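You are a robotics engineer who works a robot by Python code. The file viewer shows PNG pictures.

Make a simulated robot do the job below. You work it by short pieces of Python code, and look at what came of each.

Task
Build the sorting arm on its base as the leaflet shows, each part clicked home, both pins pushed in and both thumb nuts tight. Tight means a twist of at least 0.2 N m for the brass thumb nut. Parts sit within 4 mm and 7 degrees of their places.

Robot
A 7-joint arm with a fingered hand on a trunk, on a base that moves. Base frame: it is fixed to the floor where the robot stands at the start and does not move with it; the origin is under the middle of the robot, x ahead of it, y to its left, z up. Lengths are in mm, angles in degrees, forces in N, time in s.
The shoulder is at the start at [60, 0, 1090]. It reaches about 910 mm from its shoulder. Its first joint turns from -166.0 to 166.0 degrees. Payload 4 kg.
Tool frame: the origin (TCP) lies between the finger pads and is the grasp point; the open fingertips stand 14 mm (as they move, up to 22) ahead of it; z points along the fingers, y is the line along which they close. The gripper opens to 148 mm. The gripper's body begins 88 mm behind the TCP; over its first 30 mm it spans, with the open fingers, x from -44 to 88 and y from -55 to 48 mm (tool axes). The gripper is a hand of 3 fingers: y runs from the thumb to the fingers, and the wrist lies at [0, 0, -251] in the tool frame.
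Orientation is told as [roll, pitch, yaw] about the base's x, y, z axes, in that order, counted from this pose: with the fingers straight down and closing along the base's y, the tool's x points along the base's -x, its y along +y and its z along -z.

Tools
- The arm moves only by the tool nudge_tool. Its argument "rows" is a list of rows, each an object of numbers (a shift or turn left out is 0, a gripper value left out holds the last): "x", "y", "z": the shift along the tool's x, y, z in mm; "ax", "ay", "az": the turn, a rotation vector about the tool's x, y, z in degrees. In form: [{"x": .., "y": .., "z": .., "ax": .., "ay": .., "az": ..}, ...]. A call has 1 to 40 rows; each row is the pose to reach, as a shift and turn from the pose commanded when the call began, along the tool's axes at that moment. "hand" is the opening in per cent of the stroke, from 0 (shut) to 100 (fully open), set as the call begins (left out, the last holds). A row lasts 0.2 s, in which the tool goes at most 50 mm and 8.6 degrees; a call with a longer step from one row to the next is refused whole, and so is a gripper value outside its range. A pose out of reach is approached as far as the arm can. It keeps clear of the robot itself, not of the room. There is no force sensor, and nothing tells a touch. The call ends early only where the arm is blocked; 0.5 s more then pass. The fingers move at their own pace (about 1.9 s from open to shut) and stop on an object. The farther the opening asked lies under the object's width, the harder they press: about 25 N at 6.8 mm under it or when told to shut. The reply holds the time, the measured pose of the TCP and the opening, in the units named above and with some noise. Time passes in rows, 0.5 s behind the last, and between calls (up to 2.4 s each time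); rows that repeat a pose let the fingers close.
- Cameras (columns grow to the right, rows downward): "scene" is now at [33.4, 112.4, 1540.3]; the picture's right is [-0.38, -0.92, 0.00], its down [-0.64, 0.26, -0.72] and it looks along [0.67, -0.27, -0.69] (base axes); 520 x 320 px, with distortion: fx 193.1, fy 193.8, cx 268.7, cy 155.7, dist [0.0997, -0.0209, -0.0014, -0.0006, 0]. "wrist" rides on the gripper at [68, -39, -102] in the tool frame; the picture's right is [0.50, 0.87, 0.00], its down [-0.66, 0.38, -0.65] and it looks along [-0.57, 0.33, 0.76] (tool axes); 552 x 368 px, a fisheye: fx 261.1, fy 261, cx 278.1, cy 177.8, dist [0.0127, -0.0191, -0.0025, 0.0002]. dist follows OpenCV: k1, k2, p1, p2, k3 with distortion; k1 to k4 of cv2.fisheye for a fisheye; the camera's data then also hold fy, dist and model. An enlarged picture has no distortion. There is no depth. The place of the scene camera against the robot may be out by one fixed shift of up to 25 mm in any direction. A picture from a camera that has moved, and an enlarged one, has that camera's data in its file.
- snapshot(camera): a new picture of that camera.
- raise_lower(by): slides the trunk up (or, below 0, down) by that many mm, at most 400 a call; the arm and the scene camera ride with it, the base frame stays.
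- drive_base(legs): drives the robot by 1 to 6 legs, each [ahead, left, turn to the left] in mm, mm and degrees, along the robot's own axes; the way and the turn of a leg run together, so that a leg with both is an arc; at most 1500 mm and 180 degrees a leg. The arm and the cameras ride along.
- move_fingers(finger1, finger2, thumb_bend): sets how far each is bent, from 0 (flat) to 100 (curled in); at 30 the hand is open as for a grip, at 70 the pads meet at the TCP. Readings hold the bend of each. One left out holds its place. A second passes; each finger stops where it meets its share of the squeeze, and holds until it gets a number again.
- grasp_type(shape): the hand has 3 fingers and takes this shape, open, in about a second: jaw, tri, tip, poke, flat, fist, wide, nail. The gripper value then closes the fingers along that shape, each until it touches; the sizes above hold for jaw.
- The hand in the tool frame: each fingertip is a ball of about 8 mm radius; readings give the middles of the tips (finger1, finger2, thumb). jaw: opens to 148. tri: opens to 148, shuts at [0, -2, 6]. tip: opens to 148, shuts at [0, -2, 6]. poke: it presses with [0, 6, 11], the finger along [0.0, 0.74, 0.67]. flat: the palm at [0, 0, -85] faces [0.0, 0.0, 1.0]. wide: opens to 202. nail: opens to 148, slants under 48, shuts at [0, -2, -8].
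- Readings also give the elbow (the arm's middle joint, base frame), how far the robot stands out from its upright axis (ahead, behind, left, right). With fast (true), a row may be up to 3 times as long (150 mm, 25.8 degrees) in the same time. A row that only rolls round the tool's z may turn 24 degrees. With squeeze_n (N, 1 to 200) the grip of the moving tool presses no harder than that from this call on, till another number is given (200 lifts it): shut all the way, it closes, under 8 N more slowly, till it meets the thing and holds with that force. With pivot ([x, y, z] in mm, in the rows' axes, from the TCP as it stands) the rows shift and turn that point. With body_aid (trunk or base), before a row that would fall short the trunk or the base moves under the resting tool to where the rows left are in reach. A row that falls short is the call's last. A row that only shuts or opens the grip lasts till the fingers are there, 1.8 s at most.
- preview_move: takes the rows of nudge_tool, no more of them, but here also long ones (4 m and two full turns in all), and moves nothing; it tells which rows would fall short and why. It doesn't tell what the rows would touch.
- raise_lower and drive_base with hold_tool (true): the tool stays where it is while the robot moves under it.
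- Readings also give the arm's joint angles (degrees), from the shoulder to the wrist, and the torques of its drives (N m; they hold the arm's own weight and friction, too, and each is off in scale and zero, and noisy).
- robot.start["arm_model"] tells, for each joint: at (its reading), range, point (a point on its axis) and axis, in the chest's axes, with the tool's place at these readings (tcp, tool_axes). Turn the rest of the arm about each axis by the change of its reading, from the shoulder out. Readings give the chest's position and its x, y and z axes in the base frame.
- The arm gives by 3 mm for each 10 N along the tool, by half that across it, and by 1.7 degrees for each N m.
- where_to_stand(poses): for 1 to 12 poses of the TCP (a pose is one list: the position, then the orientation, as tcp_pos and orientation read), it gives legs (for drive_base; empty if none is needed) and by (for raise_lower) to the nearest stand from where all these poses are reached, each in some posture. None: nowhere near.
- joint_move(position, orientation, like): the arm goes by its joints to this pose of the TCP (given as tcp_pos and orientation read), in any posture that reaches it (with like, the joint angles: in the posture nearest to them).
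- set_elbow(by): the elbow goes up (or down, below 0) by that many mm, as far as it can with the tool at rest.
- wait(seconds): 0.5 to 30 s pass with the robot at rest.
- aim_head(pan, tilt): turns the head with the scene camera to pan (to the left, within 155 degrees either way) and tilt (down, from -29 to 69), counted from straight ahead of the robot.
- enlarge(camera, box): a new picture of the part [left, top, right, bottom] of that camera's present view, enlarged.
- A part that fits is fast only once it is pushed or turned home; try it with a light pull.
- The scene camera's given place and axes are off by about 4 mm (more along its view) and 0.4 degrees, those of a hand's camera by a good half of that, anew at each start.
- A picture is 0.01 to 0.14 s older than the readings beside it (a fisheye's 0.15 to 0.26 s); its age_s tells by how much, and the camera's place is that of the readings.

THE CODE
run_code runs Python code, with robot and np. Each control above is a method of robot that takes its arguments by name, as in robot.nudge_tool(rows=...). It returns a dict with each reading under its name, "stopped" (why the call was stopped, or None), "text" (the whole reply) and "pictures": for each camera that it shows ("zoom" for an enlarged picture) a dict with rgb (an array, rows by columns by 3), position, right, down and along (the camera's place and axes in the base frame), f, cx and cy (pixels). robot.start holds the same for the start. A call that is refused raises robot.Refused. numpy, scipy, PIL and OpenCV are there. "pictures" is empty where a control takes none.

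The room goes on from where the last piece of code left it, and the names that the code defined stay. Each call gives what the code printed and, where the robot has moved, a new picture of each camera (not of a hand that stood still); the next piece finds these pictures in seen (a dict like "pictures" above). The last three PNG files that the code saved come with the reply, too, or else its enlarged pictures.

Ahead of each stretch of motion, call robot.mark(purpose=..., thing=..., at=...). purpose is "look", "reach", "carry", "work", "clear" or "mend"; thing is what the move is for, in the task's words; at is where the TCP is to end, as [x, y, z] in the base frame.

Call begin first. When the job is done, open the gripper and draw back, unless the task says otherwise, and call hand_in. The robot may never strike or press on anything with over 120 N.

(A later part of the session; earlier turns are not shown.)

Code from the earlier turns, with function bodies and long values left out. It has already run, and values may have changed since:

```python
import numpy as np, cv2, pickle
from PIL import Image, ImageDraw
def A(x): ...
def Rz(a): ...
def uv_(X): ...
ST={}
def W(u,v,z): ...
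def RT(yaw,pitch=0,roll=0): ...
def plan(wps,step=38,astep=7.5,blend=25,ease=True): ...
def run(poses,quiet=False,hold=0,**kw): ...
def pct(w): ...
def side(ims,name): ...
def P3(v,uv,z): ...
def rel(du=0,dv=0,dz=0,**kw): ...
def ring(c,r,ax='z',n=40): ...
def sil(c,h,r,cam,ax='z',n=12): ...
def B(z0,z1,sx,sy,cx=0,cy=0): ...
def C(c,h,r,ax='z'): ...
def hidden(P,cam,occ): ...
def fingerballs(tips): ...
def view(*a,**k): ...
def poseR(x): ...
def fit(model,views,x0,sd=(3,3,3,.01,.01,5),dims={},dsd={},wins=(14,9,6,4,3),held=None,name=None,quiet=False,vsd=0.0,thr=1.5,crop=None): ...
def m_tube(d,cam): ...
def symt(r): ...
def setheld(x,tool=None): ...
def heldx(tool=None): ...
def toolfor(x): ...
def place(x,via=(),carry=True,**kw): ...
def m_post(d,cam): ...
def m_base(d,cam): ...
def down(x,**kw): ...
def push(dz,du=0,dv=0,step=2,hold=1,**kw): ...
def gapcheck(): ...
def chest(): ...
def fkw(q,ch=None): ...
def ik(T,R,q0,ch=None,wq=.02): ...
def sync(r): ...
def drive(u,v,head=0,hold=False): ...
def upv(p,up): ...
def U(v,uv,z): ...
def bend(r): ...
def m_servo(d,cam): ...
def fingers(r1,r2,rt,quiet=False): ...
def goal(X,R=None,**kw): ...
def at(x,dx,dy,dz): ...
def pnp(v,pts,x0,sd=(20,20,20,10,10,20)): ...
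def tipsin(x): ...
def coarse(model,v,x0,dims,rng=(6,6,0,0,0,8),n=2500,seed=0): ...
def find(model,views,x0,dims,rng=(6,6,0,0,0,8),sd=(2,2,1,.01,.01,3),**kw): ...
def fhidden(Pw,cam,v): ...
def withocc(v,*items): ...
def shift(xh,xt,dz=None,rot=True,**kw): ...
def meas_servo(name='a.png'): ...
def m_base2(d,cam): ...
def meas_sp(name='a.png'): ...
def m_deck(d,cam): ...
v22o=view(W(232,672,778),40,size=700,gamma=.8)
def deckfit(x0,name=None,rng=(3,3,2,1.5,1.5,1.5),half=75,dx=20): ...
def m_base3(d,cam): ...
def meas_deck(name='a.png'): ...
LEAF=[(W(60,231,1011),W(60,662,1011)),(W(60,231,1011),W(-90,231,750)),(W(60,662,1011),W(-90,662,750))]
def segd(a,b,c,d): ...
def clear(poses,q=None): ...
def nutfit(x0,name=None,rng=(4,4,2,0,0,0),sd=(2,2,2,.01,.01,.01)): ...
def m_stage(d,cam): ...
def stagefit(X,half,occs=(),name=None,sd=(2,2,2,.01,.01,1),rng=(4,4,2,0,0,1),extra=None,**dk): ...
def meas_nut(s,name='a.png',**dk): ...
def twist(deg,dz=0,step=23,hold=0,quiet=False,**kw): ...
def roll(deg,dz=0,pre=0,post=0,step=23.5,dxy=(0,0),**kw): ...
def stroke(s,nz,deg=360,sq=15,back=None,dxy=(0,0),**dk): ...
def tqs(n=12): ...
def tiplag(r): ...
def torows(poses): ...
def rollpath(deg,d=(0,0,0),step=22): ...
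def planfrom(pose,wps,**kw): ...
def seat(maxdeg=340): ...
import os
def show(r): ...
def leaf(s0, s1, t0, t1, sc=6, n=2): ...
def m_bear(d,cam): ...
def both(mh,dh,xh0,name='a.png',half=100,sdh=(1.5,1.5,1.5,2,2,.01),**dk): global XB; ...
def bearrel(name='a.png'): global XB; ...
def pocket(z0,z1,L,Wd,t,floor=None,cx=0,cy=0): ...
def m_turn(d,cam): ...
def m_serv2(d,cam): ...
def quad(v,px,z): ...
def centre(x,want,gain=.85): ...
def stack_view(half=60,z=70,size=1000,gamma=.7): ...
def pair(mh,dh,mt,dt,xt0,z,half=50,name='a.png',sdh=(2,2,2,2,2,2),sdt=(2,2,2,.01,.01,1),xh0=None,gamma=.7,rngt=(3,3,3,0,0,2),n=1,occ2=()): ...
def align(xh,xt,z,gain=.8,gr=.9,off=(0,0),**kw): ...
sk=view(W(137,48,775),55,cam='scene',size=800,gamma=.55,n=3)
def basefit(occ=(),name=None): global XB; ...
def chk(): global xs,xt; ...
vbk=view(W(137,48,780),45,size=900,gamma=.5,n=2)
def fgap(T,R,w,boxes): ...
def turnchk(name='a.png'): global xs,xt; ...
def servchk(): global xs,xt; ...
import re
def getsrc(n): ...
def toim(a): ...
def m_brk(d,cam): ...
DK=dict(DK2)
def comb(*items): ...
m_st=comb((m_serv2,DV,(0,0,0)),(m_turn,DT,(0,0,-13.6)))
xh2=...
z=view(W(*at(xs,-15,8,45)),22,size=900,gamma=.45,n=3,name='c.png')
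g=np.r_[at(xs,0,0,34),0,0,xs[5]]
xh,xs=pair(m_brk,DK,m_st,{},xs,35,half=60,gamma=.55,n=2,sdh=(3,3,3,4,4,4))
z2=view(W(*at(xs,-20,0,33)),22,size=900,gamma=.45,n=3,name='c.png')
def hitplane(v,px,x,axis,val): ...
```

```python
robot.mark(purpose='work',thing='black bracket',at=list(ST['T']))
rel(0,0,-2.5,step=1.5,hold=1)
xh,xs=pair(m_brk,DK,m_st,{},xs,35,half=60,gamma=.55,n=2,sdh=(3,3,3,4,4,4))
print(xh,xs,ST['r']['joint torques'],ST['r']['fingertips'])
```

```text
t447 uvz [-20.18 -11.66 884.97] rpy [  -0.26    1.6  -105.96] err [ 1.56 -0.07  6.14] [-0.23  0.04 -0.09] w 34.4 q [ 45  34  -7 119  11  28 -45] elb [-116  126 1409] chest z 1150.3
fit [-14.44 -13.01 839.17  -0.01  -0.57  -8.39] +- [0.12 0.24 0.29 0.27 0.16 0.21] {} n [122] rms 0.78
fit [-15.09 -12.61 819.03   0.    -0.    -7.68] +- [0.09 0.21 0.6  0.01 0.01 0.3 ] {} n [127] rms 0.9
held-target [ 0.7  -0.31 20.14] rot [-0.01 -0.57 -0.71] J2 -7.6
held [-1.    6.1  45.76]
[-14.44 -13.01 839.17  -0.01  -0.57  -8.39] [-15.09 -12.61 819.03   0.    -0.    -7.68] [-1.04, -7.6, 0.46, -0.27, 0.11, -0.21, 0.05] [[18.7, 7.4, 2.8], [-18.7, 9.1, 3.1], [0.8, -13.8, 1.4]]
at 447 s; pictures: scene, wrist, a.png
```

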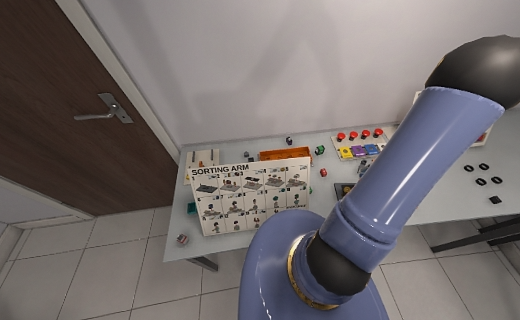

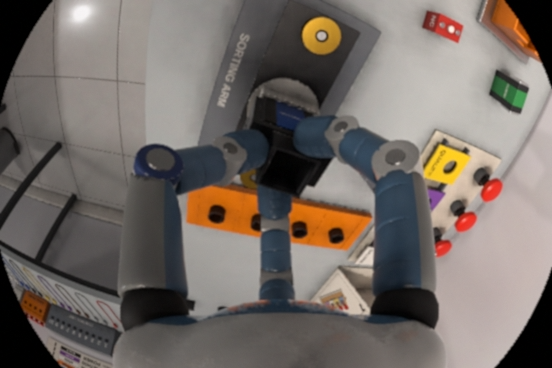

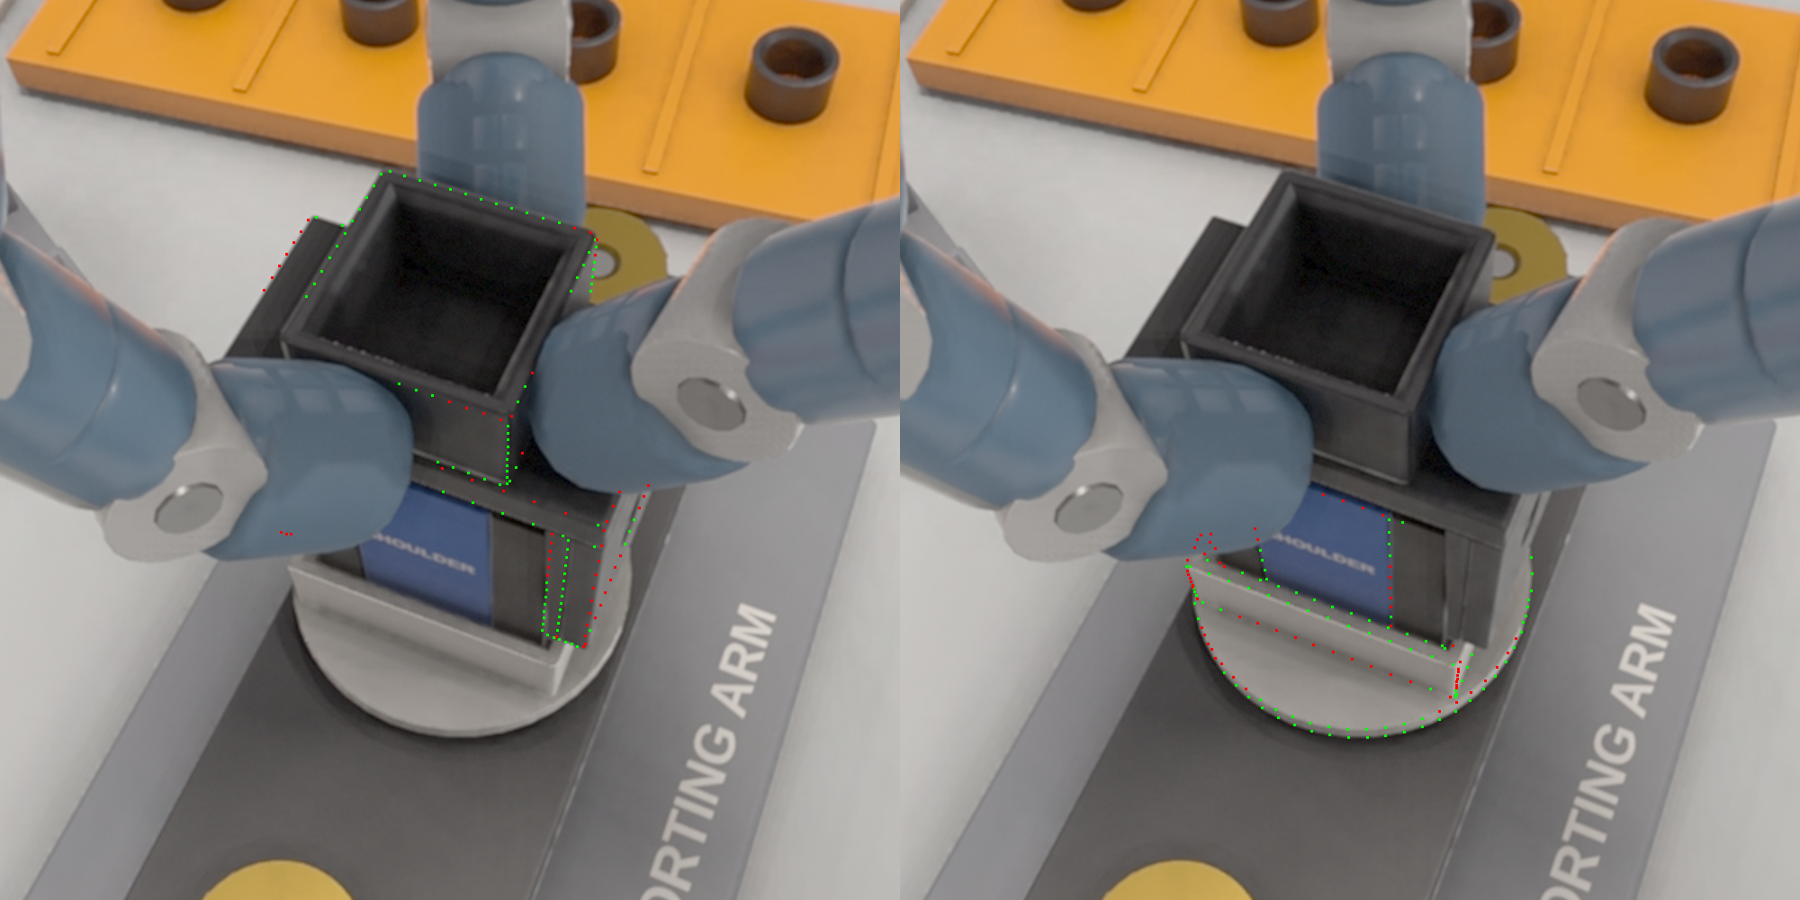

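```python
rel(0,0,9.3,step=3.2,hold=1)
xh,xs=pair(m_brk,DK,m_st,{},xs,35,half=60,gamma=.55,n=2,sdh=(3,3,3,4,4,4))
print(xh,xs,ST['r']['joint torques'],ST['r']['fingertips'])
```

```text
t448 uvz [-20.1  -11.14 886.07] rpy [  -0.28    1.76 -105.85] err [ 1.64  0.45 -2.05] [-0.07  0.01  0.03] w 31.2 q [ 45  34  -7 119  11  28 -45] elb [-118  134 1409] chest z 1149.9
fit [-15.29 -12.29 839.75  -0.2    0.3   -8.61] +- [0.1  0.22 0.24 0.28 0.14 0.19] {} n [127] rms 0.6
fit [-15.19 -12.22 819.14   0.    -0.    -7.66] +- [0.08 0.21 0.62 0.01 0.01 0.3 ] {} n [127] rms 0.76
held-target [-0.1  -0.08 20.61] rot [-0.2   0.3  -0.95] J2 -15.04
held [-1.22  5.16 46.28]
[-15.29 -12.29 839.75  -0.2    0.3   -8.61] [-15.19 -12.22 819.14   0.    -0.    -7.66] [0.47, -15.04, -0.25, -2.71, -0.01, 0.48, -0.03] [[19.3, 7.5, 3.6], [-18.8, 8.6, 4.5], [-0.5, -13.8, 2.1]]
at 448 s; pictures: scene, wrist, a.png
```

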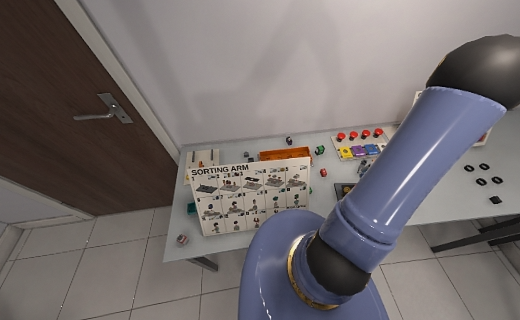

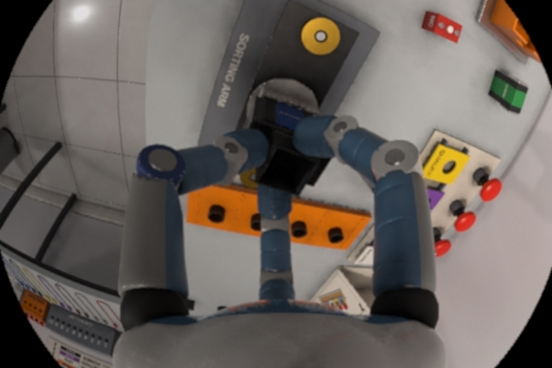

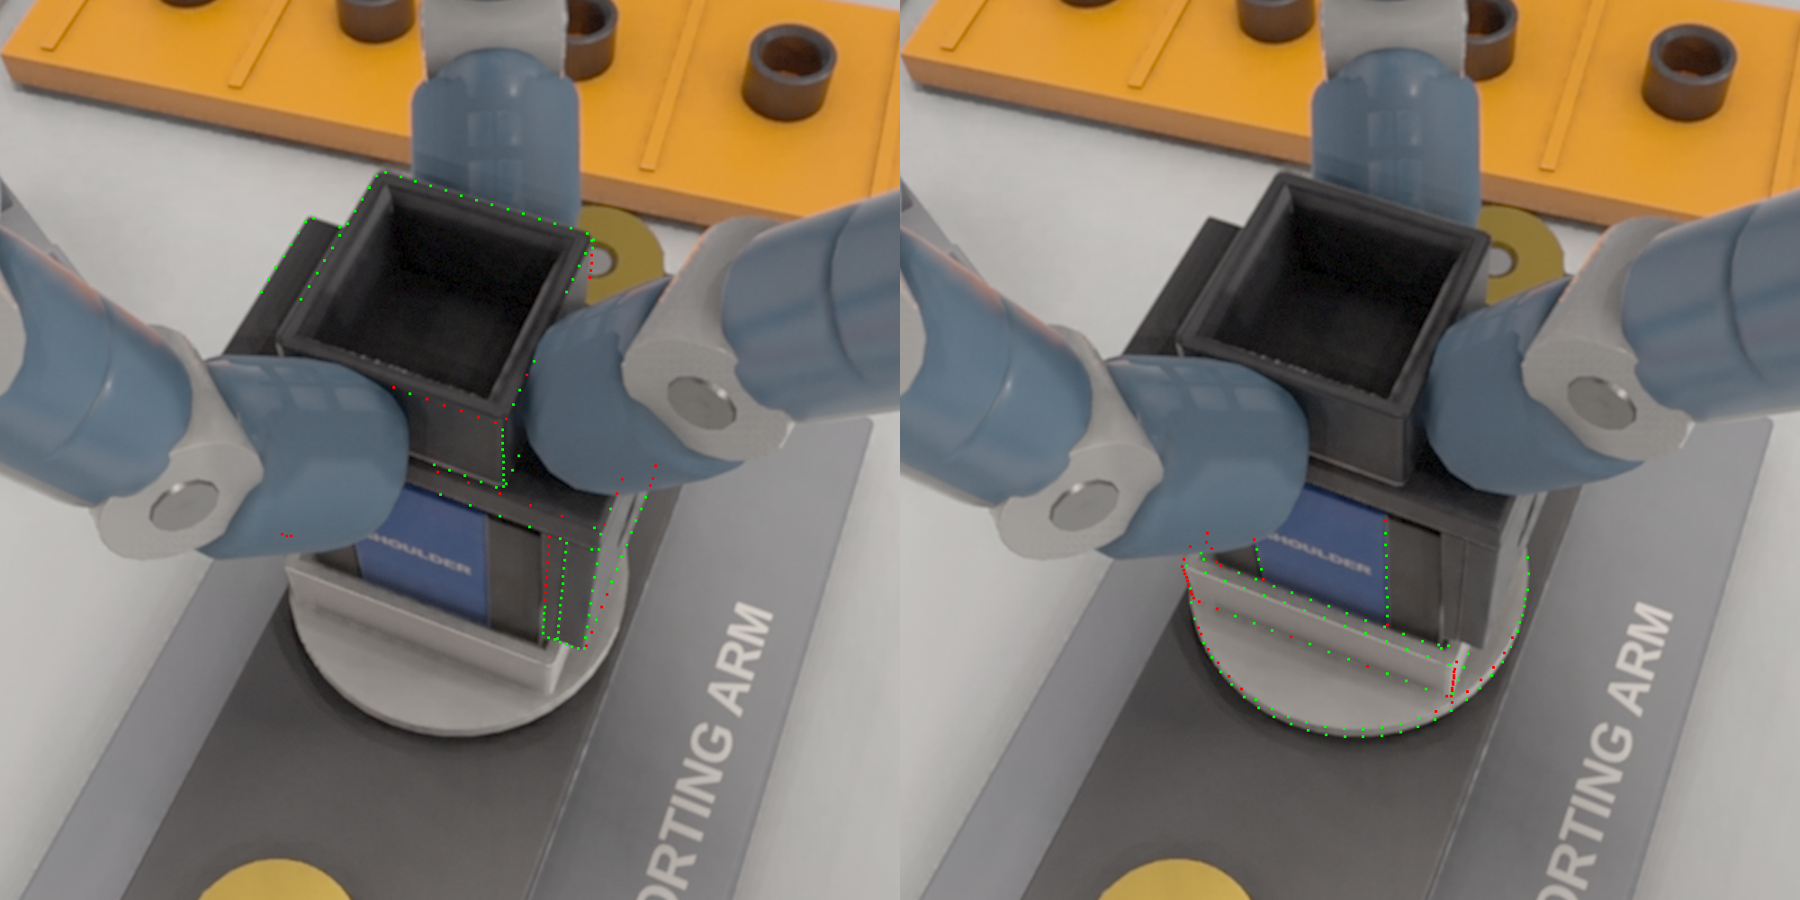

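```python
rel(0,0,1.2,step=3.2,hold=1)
xh,xs=pair(m_brk,DK,m_st,{},xs,35,half=60,gamma=.55,n=2,sdh=(3,3,3,4,4,4))
print(xh,xs,ST['r']['joint torques'],ST['r']['fingertips'])
Image.new('RGB',(8,8)).save('a.png')
```

```text
t449 uvz [-19.8  -10.79 886.25] rpy [  -0.29    1.77 -105.89] err [ 1.94  0.8  -3.08] [-0.05  0.02 -0.01] w 31.0 q [ 45  34  -7 119  11  29 -45] elb [-120  131 1412] chest z 1150.1
fit [-14.98 -12.12 839.3   -0.23   0.33  -8.63] +- [0.1  0.21 0.24 0.27 0.14 0.19] {} n [128] rms 0.61
fit [-14.86 -12.12 818.59   0.    -0.    -7.76] +- [0.09 0.21 0.62 0.01 0.01 0.3 ] {} n [132] rms 0.78
held-target [-0.12 -0.02 20.71] rot [-0.24  0.33 -0.88] J2 -15.85
held [-1.42  5.24 46.9 ]
[-14.98 -12.12 839.3   -0.23   0.33  -8.63] [-14.86 -12.12 818.59   0.    -0.    -7.76] [-0.53, -15.85, 0.27, -3.14, 0.07, 0.6, 0.04] [[19.3, 7.5, 3.6], [-18.8, 8.6, 4.5], [-0.5, -13.8, 2.1]]
at 449 s; pictures: scene, wrist, a.png
```

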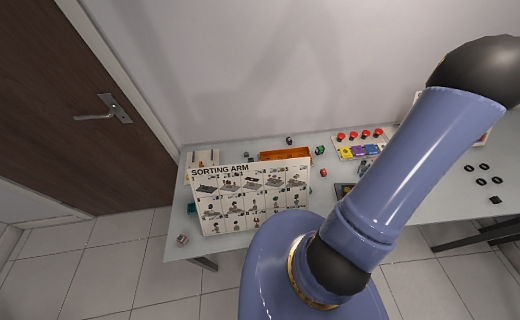

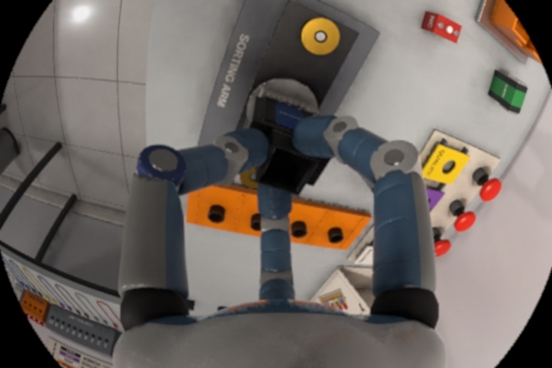

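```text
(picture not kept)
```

```python
xk=xh.copy()
sp=view(W(208,668,775),85,cam='scene',size=900,gamma=.8,n=3,name='b.png')
side([Image.open('b.png'),Image.fromarray(np.uint8(v22o['rgb'])).resize((900,900))],'a.png');os.remove('b.png')
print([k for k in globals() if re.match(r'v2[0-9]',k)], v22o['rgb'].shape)
```

```text
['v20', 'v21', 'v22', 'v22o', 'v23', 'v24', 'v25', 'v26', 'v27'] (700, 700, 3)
at 449 s; pictures: a.png
```

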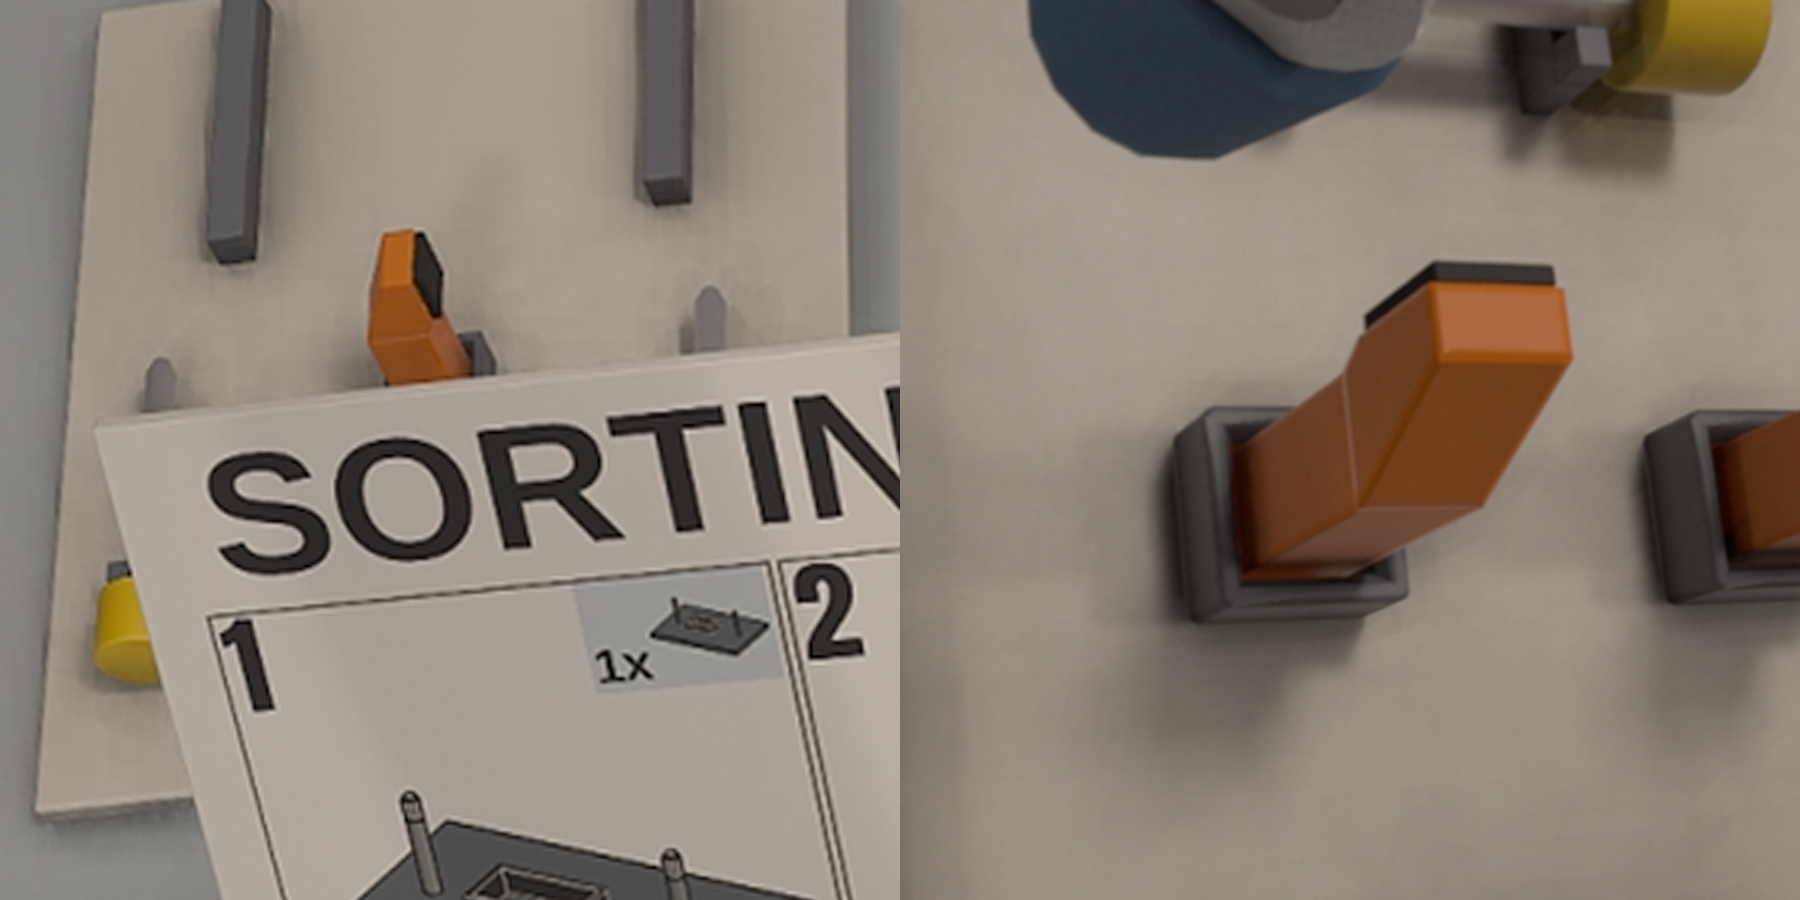

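```python
c=ST['cT']
wps=[(c+[0,0,30],ST['cR']),(W(130,50,912),RT(258)),(W(212,170,890),RT(262)),(W(232,420,885),RT(268)),(W(205,590,860),RT(270)),(W(180,614.6,822),RT(270))]
clear(plan(wps))
clear(plan(wps+[(W(180,614.6,779),RT(270))]))
print(LEAF, [uv_(L[0]) for L in LEAF],[uv_(L[1]) for L in LEAF])
```

```text
gaps {'fore': 79, 'upper': 223, 'hand': 70, 'fing': 90, 'cam': 54} q end [-40.  60.  -6.  78.   8.  42.  31.]
gaps {'fore': 53, 'upper': 196, 'hand': 70, 'fing': 91, 'cam': 55} q end [-40.  66.  -6.  75.   8.  39.  31.]
[(array([ 495.75, -384.77, 1011.  ]), array([ 536.83,   44.27, 1011.  ])), (array([ 495.75, -384.77, 1011.  ]), array([ 346.43, -370.47,  750.  ])), (array([ 536.83,   44.27, 1011.  ]), array([387.51,  58.56, 750.  ]))] [array([  60.,  231., 1011.]), array([  60.,  231., 1011.]), array([  60.,  662., 1011.])] [array([  60.,  662., 1011.]), array([-90., 231., 750.]), array([-90., 662., 750.])]
at 449 s; pictures: none, as the robot has not moved
```

```python
robot.mark(purpose='clear',thing='black bracket',at=list(ST['T']+[0,0,30]))
c=ST['cT'].copy()
run([(c+[0,0,-3.2],ST['cR'])])
run([(c+[0,0,-3.2],ST['cR'])]*3,hand=pct(50),squeeze_n=15)
print(ST['r']['fingertips'])
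vb7=view(W(*at(xs,0,0,40)),55,size=1000,gamma=.55,n=2)
xk,_=find(m_brk,[vb7],xk,DK,rng=(2,2,2,0,0,2),sd=(2,2,2,1,1,2),name='b.png')
xs,_=find(m_st,[withocc(vb7,(xk,m_brk,DK))],xs,{},rng=(2,2,2,0,0,2),sd=(2,2,2,.01,.01,1))
print(Rz(-xs[5])@(xk[:3]-xs[:3]))
robot.mark(purpose='reach',thing='first pin',at=list(W(180,614.6,779)))
c=ST['cT'];wps[0]=(c+[0,0,32],ST['cR'])
P=plan(wps)
run(P[:3],quiet=True);run(P[3:],hand=pct(34),hold=1)
vp=view(W(205,614.6,773),50,size=1000,gamma=.7,n=2,name='c.png')
side([Image.open('b.png').resize((700,700)),Image.open('c.png')],'a.png');os.remove('b.png');os.remove('c.png')
```

```text
t450 uvz [-19.67 -10.94 885.8 ] rpy [  -0.29    1.73 -105.85] err [ 2.07  0.65 -0.33] [-0.09  0.04  0.02] w 32.2 q [ 45  34  -7 119  11  28 -45] elb [-118  129 1408] chest z 1150.2
t451 uvz [-19.38  -9.69 885.3 ] rpy [  -0.23    1.95 -105.88] err [ 2.36  1.9  -0.83] [ 0.1  -0.08 -0.01] w 48.6 q [ 45  34  -7 119  11  28 -45] elb [-118  129 1408] chest z 1150.1
[[28.3, 15.8, 6.1], [-28.7, 16.2, 5.4], [0.1, -33.4, 5.4]]
fit [-14.36 -11.31 839.6    0.07   0.3   -8.69] +- [0.07 0.18 0.17 0.23 0.11 0.15] {} n [208] rms 0.67
fit [-14.28 -11.03 819.42   0.    -0.    -7.6 ] +- [0.08 0.16 0.48 0.01 0.01 0.27] {} n [151] rms 0.84
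[-0.04 -0.29 20.18]
t457 uvz [181.7 613.8 819.9] rpy [  0.2   -0.21 -90.31] err [ 1.7 -0.8 -2.1] [-0.21 -0.2  -0.31] w 32.5 q [-40  60  -7  78   8  42  31] elb [ -27  488 1286] chest z 1151.7
at 457 s; pictures: scene, wrist, a.png
```

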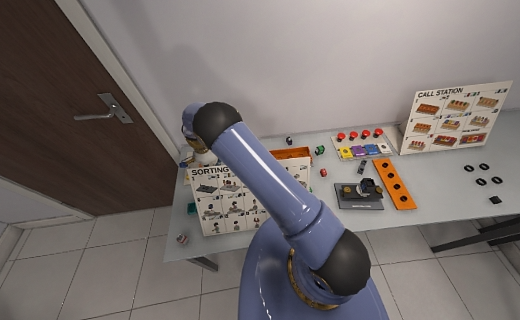

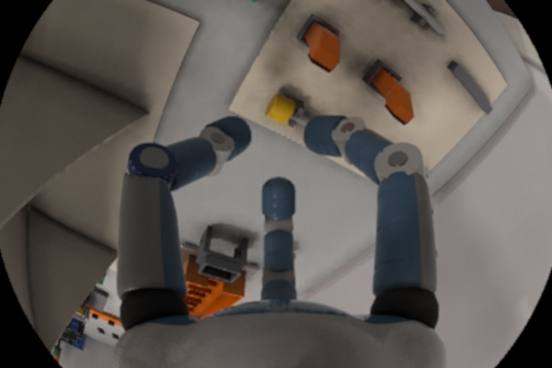

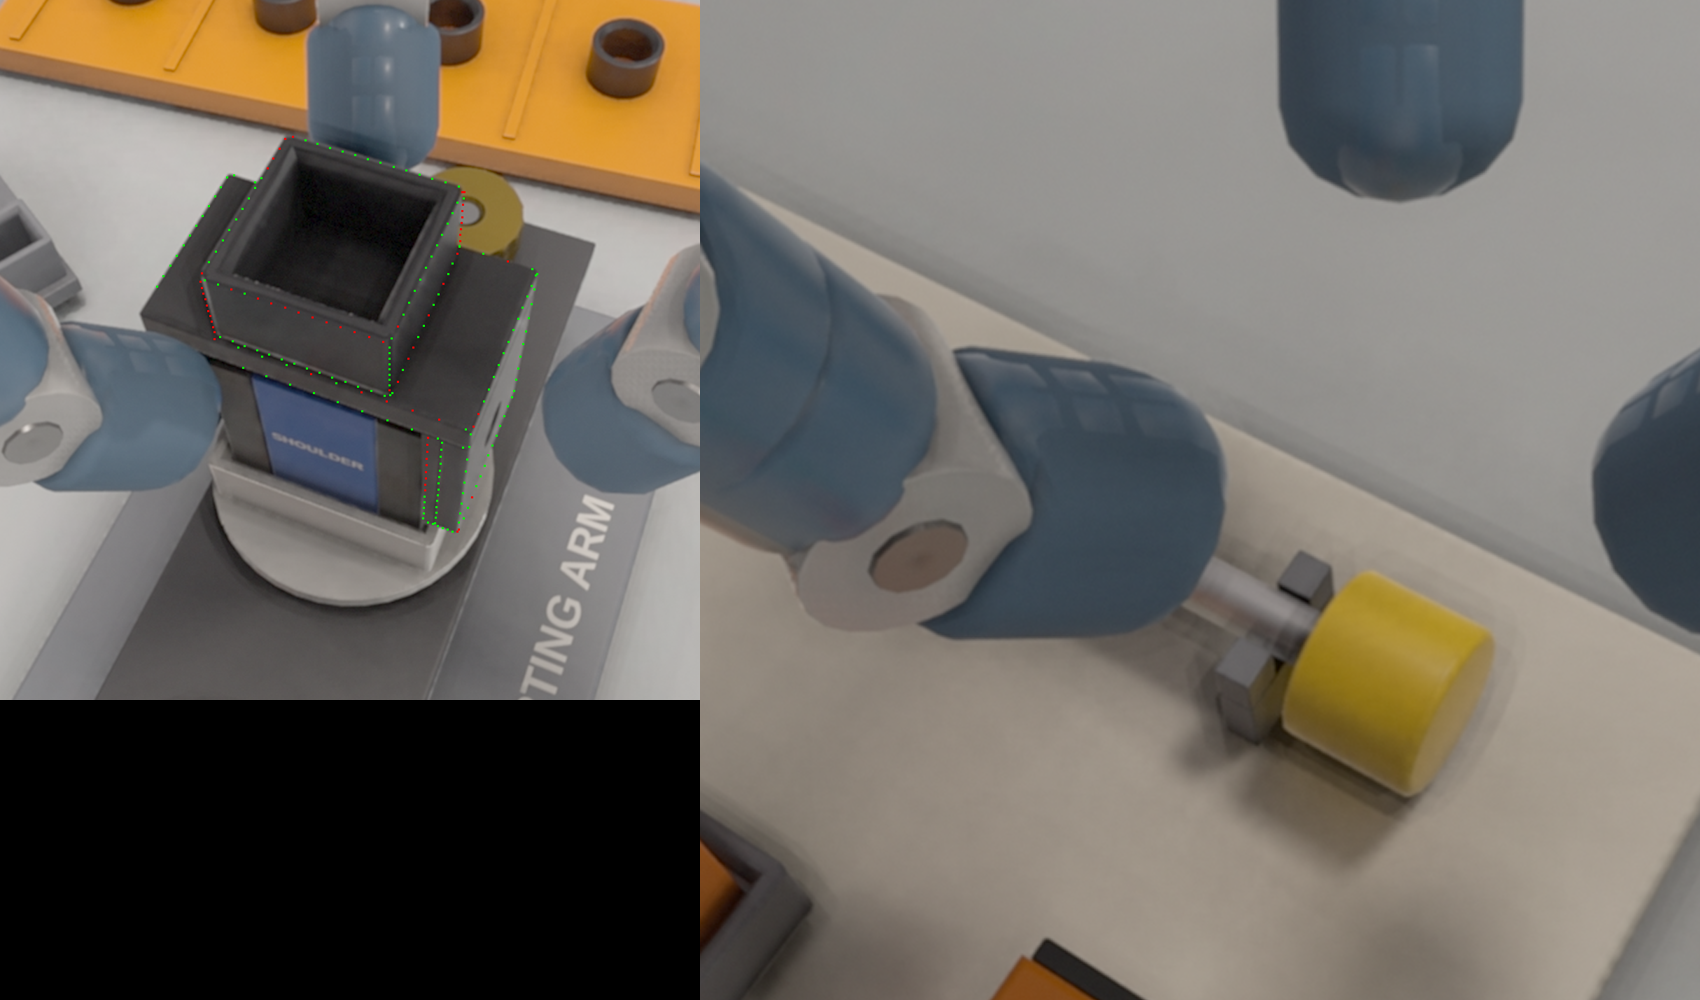

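```python
def m_pin(d,cam):
    Lh,Rh,rs,Ls=d['Lh'],d['Rh'],d['rs'],d['Ls']
    E=ring((0,0,0),Rh,'x')+ring((-Lh,0,0),Rh,'x')+sil((-Lh,0,0),Lh,Rh,cam,'x')+sil((0,0,0),Ls,rs,cam,'x',n=36)
    return E,[C((-Lh,0,0),Lh,Rh,'x'),C((0,0,0),Ls,rs,'x')]
vp=view(W(195,614.6,773),35,size=900,gamma=.7,n=2,name='b.png')
vq=view(W(205,723,773),50,size=900,gamma=.7,n=2,name='c.png')
sb=view(W(*at(xs,-10,0,30)),50,cam='scene',size=900,gamma=.6,n=3,name='d.png')
side([Image.open('c.png'),Image.open('d.png')],'a.png')
DP=dict(Lh=14,Rh=9,rs=3,Ls=52)
xp,DP1=find(m_pin,[vp],[187,614.6,773,0,0,0],DP,rng=(6,6,0,0,0,4),sd=(3,3,2,.01,.01,3),dsd=dict(Lh=2,Rh=1,rs=.5),name='b.png',wins=(14,9,6,4,3))
os.remove('c.png');os.remove('d.png')
```

```text
fit [185.14 622.52 772.76   0.     0.    -0.42] +- [0.56 0.78 1.87 0.01 0.01 0.23] {'Lh': 13.38, 'Rh': 8.5, 'rs': 2.86} n [87] rms 0.55
at 457 s; pictures: a.png, b.png
```

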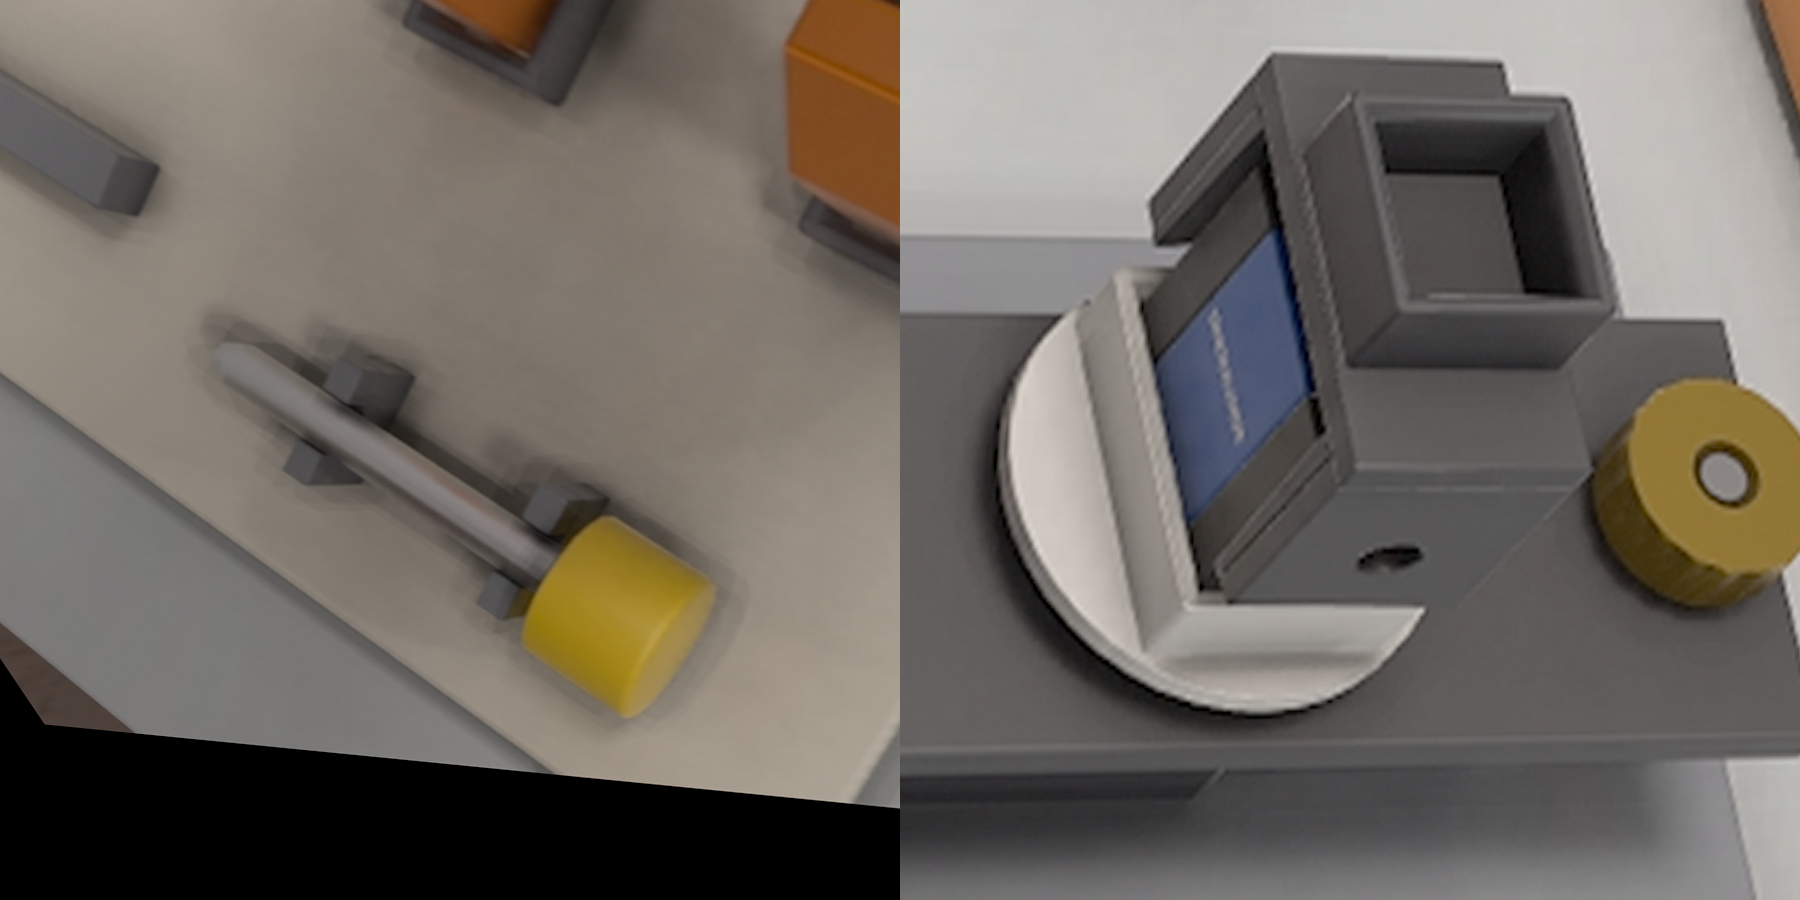

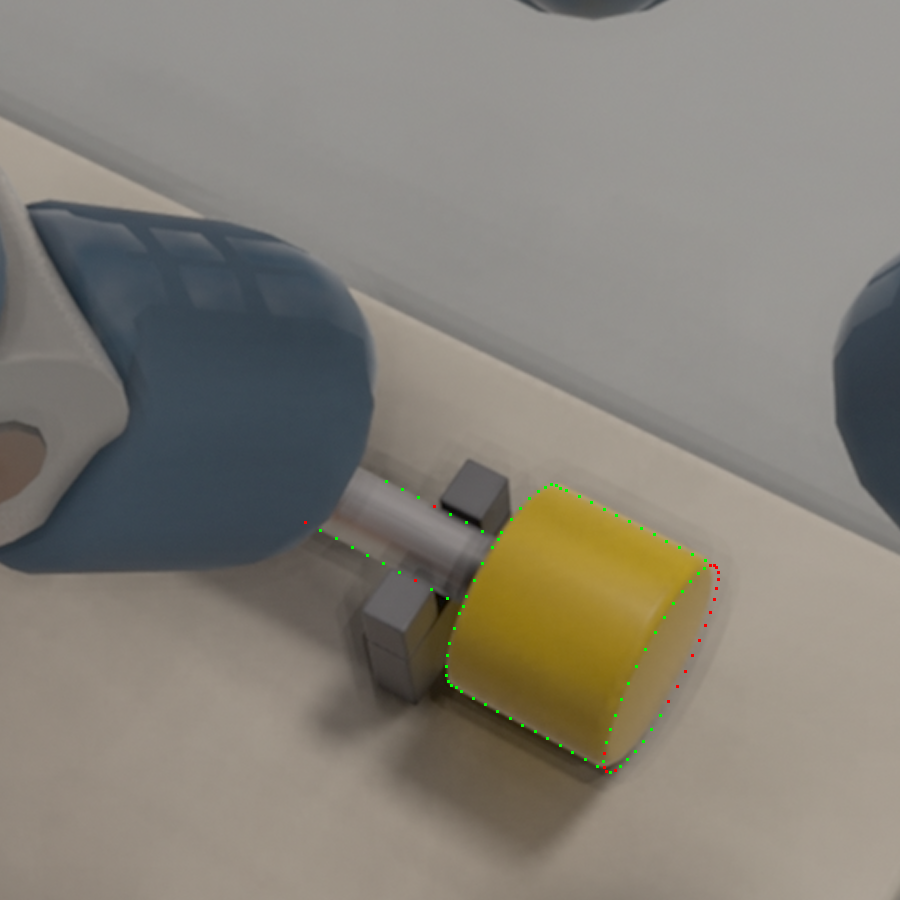

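```python
def tri(vs,pxs):
    Am=np.zeros((3,3));bb=np.zeros(3);rays=[]
    for v,px in zip(vs,pxs):
        p=A(v['position']);d=P3(v,px,p[2]-100)-p;d/=np.linalg.norm(d);M=np.eye(3)-np.outer(d,d);Am+=M;bb+=M@p;rays.append((p,M))
    X=np.linalg.solve(Am,bb);return uv_(X),[round(float(np.linalg.norm(M@(X-p))),1) for p,M in rays]
print('tip2',tri([sp,vq],[(161,358),(215,352)]))
print('rail corner top',tri([sp,vq],[(208,240),(104,207)]), tri([sp,vq],[(247,232),(122,152)]))
for zz in (773,769,765):
    x2,D2=find(m_pin,[vq],[185+(773-zz)*.28,728,zz,0,0,0],DP1,rng=(6,8,0,0,0,4),sd=(3,3,.01,.01,.01,3),dsd=dict(Lh=2,Rh=1,rs=.5),wins=(14,9,6,4,3))
    print(hitplane(vq,(215,352),x2,2,0))
    x1,D1=find(m_pin,[vp],[185+(773-zz)*.28,622.5-(773-zz)*.4,zz,0,0,0],DP1,rng=(3,3,0,0,0,2),sd=(3,3,.01,.01,.01,3),dsd=dict(Lh=2,Rh=1,rs=.5),wins=(14,9,6,4,3))
    print(U(sp,(161,358),zz),U(sp,(710,287),zz))
print(uv_(vp['position']))
Image.new('RGB',(8,8)).save('a.png')
```

```text
tip2 (array([-303.49,  440.31, 1600.51]), [18.0, 18.0])
rail corner top (array([ -38.96,  604.38, 1131.39]), [20.3, 20.3]) (array([  -0.82,  623.93, 1074.49]), [25.8, 25.8])
fit [185.52 728.25 773.     0.     0.    -0.12] +- [0.09 0.05 0.01 0.01 0.01 0.11] {'Lh': 13.02, 'Rh': 8.49, 'rs': 2.9} n [135] rms 0.55
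[52.71  3.04  0.  ]
fit [185.07 622.62 773.     0.     0.    -0.4 ] +- [0.06 0.04 0.01 0.01 0.01 0.23] {'Lh': 13.35, 'Rh': 8.49, 'rs': 2.85} n [87] rms 0.55
[238.96 727.87 773.  ] [238.3  617.91 773.  ]
fit [186.71 729.34 769.     0.     0.    -0.13] +- [0.09 0.05 0.01 0.01 0.01 0.11] {'Lh': 13.36, 'Rh': 8.71, 'rs': 2.97} n [134] rms 0.54
[54.1   3.28  0.  ]
fit [186.26 620.95 769.     0.     0.    -0.49] +- [0.06 0.04 0.01 0.01 0.01 0.22] {'Lh': 13.24, 'Rh': 8.7, 'rs': 2.92} n [86] rms 0.66
[241.7  729.36 769.  ] [241.05 618.85 769.  ]
fit [187.9  730.42 765.     0.     0.    -0.12] +- [0.09 0.05 0.01 0.01 0.01 0.11] {'Lh': 13.7, 'Rh': 8.93, 'rs': 3.05} n [138] rms 0.57
[55.48  3.51  0.  ]
fit [187.44 619.29 765.     0.     0.    -0.53] +- [0.06 0.04 0.01 0.01 0.01 0.23] {'Lh': 13.56, 'Rh': 8.92, 'rs': 3.0} n [86] rms 0.69
[244.45 730.85 765.  ] [243.79 619.78 765.  ]
[142.51 682.29 921.5 ]
at 457 s; pictures: a.png
```

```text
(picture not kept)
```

```python
vo=view(W(210,679,780),50,size=1000,gamma=.7,n=1,name='b.png')
T,R=ST['T'],ST['R']
vf=view(T+R@A([35,20,-25]),50,size=1000,gamma=.7,name='c.png')
side([Image.open('b.png').resize((900,900)),Image.open('c.png').resize((900,900))],'a.png');os.remove('b.png');os.remove('c.png')
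print(ST['r']['fingertips'],ST['r']['bend'])
print(fingerballs(ST['r']['fingertips'])[:20].round(0))
```

```text
[[20.7, 12.1, 6.2], [-21.0, 12.5, 6.0], [-0.1, -24.9, 5.9]] [61.0, 61.0, 61.0]
[[ 21.  12.   6.  10.]
 [ 44.  26. -38.  13.]
 [ 23.  14.   1.  10.]
 [ 43.  25. -44.  13.]
 [ 26.  15.  -4.  10.]
 [ 41.  24. -49.  13.]
 [ 28.  17.  -9.  12.]
 [ 40.  23. -55.  13.]
 [ 31.  18. -14.  12.]
 [ 38.  22. -60.  13.]
 [ 34.  20. -18.  12.]
 [ 37.  22. -66.  13.]
 [ 36.  21. -23.  12.]
 [ 35.  21. -71.  13.]
 [ 39.  23. -28.  12.]
 [ 34.  20. -77.  13.]
 [ 41.  24. -33.  12.]
 [ 33.  19. -82.  13.]
 [ 44.  26. -38.  12.]
 [ 31.  18. -88.  13.]]
at 457 s; pictures: a.png
```

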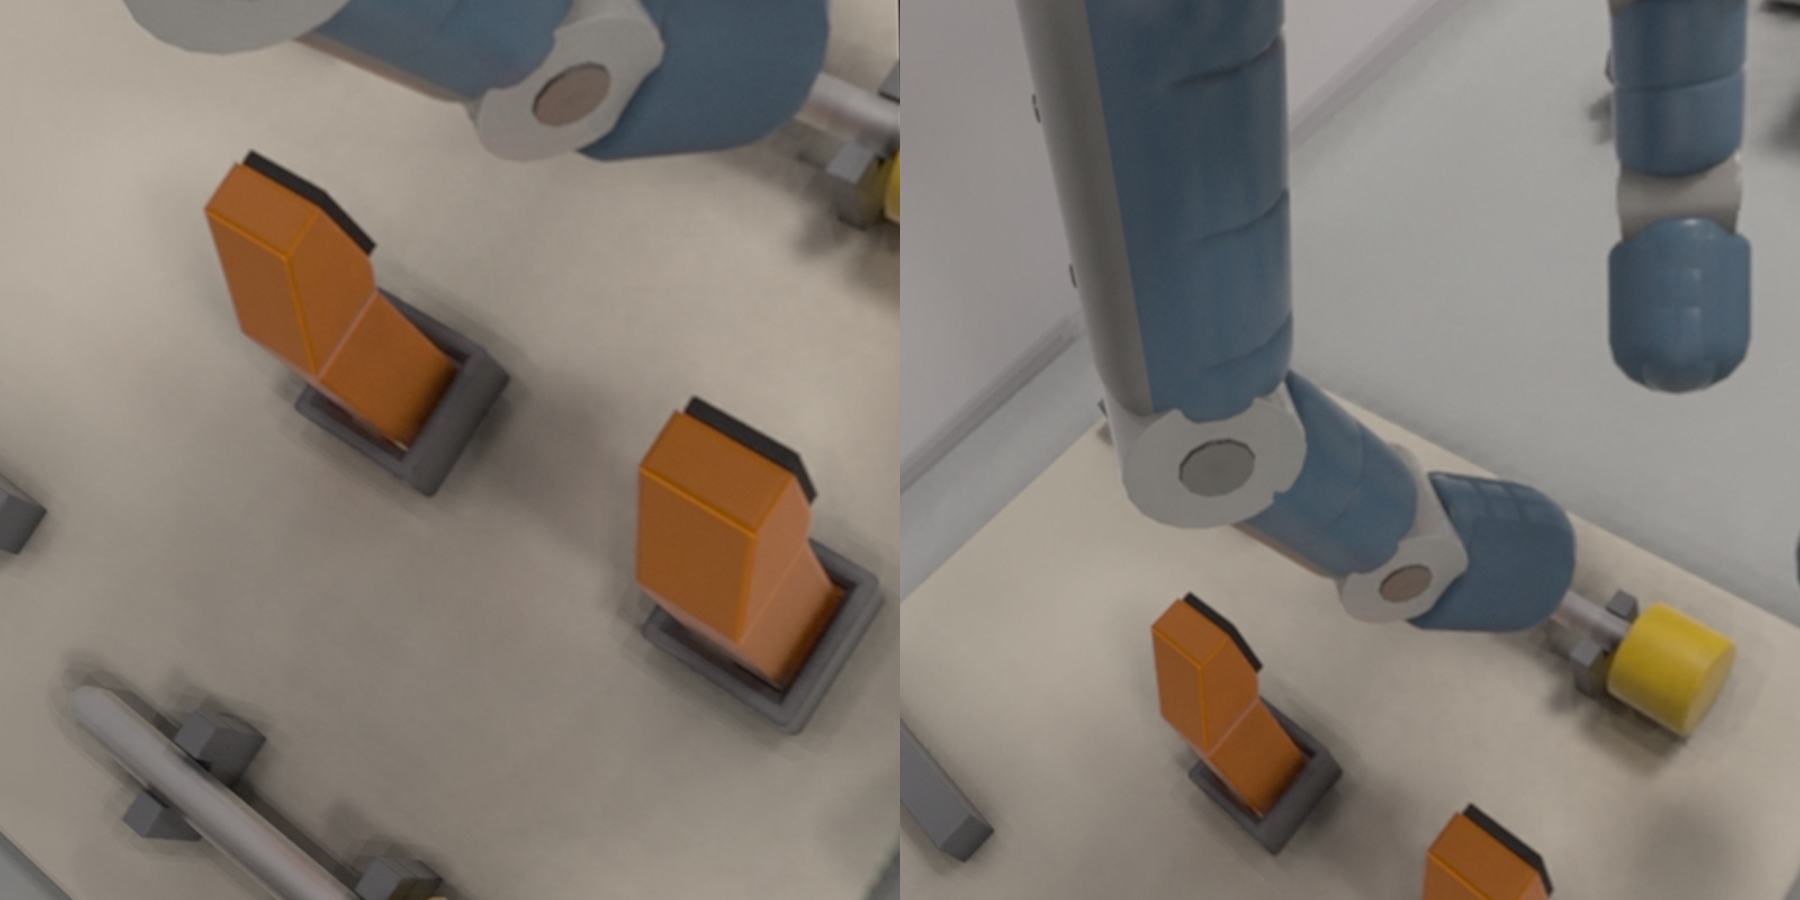

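```python
T,R=vf['tool'] if isinstance(vf['tool'],(tuple,list)) else (ST['T'],ST['R'])
e=A([.866,.5,0]);n_=A([.5,-.866,0])
for px,off in (((352,519),10),((562,648),8.5),((750,620),0)):
    p=A(vf['position']);d=P3(vf,px,p[2]-100)-p;o=(p-T)@R;dd=d@R
    t=(off-o@n_)/(dd@n_);q=o+t*dd;print('r',q@e,'z',q[2])
s=1000/900
for zz in (803,808,813):
    print(zz,[U(vo,(x*s,y*s),zz)[:2].round(1).tolist() for x,y in ((675,412),(795,475),(753,535),(641,467))],[U(vo,(x*s,y*s),zz)[:2].round(1).tolist() for x,y in ((237,165),(320,207),(290,258),(207,208))])
for zz in (763,768):
    print('sock',zz,[U(vo,(x*s,y*s),zz)[:2].round(1).tolist() for x,y in ((643,628),(785,722),(868,578))],[U(vo,(x*s,y*s),zz)[:2].round(1).tolist() for x,y in ((297,403),(402,478),(482,347))])
print(tri([vo,v22o],[(237*s,165*s),(535*700/900,283*700/900)]),tri([vo,v22o],[(290*s,258*s),(671*700/900,358*700/900)]),tri([vo,v22o],[(402*s,478*s),(507*700/900,590*700/900)]))
print(uv_(ST['T']))
Image.new('RGB',(8,8)).save('a.png')
```

```text
r 51.14705820283292 z -41.1358050853738
r 40.25499082244213 z -8.680748992373722
r 16.716244068486716 z 16.535016275960217
803 [[182.3, 666.7], [170.2, 666.4], [170.4, 672.7], [182.2, 672.5]] [[238.1, 666.5], [226.3, 666.1], [225.9, 672.2], [238.2, 672.1]]
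808 [[180.6, 667.5], [168.9, 667.2], [169.2, 673.2], [180.5, 673.1]] [[234.1, 667.3], [222.8, 667.0], [222.4, 672.8], [234.2, 672.7]]
813 [[178.9, 668.3], [167.7, 668.0], [168.0, 673.8], [178.8, 673.6]] [[230.1, 668.2], [219.3, 667.8], [218.9, 673.4], [230.2, 673.3]]
sock 763 [[185.3, 683.7], [166.4, 684.0], [167.2, 665.8]] [[240.3, 683.5], [221.5, 684.3], [222.2, 665.0]]
sock 768 [[183.9, 683.8], [165.6, 684.1], [166.3, 666.5]] [[237.2, 683.6], [219.0, 684.3], [219.7, 665.7]]
(array([234.69, 668.07, 807.32]), [0.3, 0.3]) (array([223.15, 673.72, 806.91]), [0.5, 0.5]) (array([219.43, 687.02, 766.7 ]), [0.4, 0.4])
[181.7 613.8 819.9]
at 457 s; pictures: a.png
```

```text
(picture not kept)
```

```python
DP=dict(Lh=13.7,Rh=8.9,rs=3.0,Ls=50)
xp=A([187.3,619.5,765.5,0,0,-0.4])
goal(at(xp,-13.5,0,11),step=22,hold=1)
vp2=view(W(*at(xp,5,0,0)),35,size=1000,gamma=.7,n=1)
xp2,DP2=fit(m_pin,[vp2,vp],xp,sd=(3,3,4,.01,.01,1),dims=DP,dsd=dict(Lh=1,Rh=.6,rs=.3),name='b.png',wins=(20,14,9,6,4,3),vsd=1.0)
xp3,_=find(m_pin,[vp2],xp,DP,rng=(3,3,3,0,0,2),sd=(3,3,4,.01,.01,1),name='a.png')
print(tipsin(xp3));os.remove('b.png')
```

```text
t458 uvz [173.07 621.88 778.45] rpy [  0.27  -0.31 -90.24] err [ 0.97  1.48 -0.16] [-0.31 -0.26 -0.24] w 32.5 q [-41  65  -6  76   9  39  32] elb [ -24  495 1260] chest z 1151.7
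fit [187.19 619.33 765.48   0.     0.    -0.48] +- [1.14 1.42 2.53 0.01 0.01 0.18] {'Lh': 13.52, 'Rh': 8.9, 'rs': 2.99} n [39, 87] rms 0.64 voff [-0.14 -0.15  0.04  0.13  0.13 -0.04]
fit [186.16 620.21 761.    -0.    -0.    -0.12] +- [0.19 0.29 0.46 0.01 0.01 0.11] {} n [97] rms 0.85
[[ -0.92  22.28  11.2 ]
 [ -0.61 -19.42  11.62]
 [-37.96   1.56  11.44]]
at 458 s; pictures: scene, wrist, a.png
```

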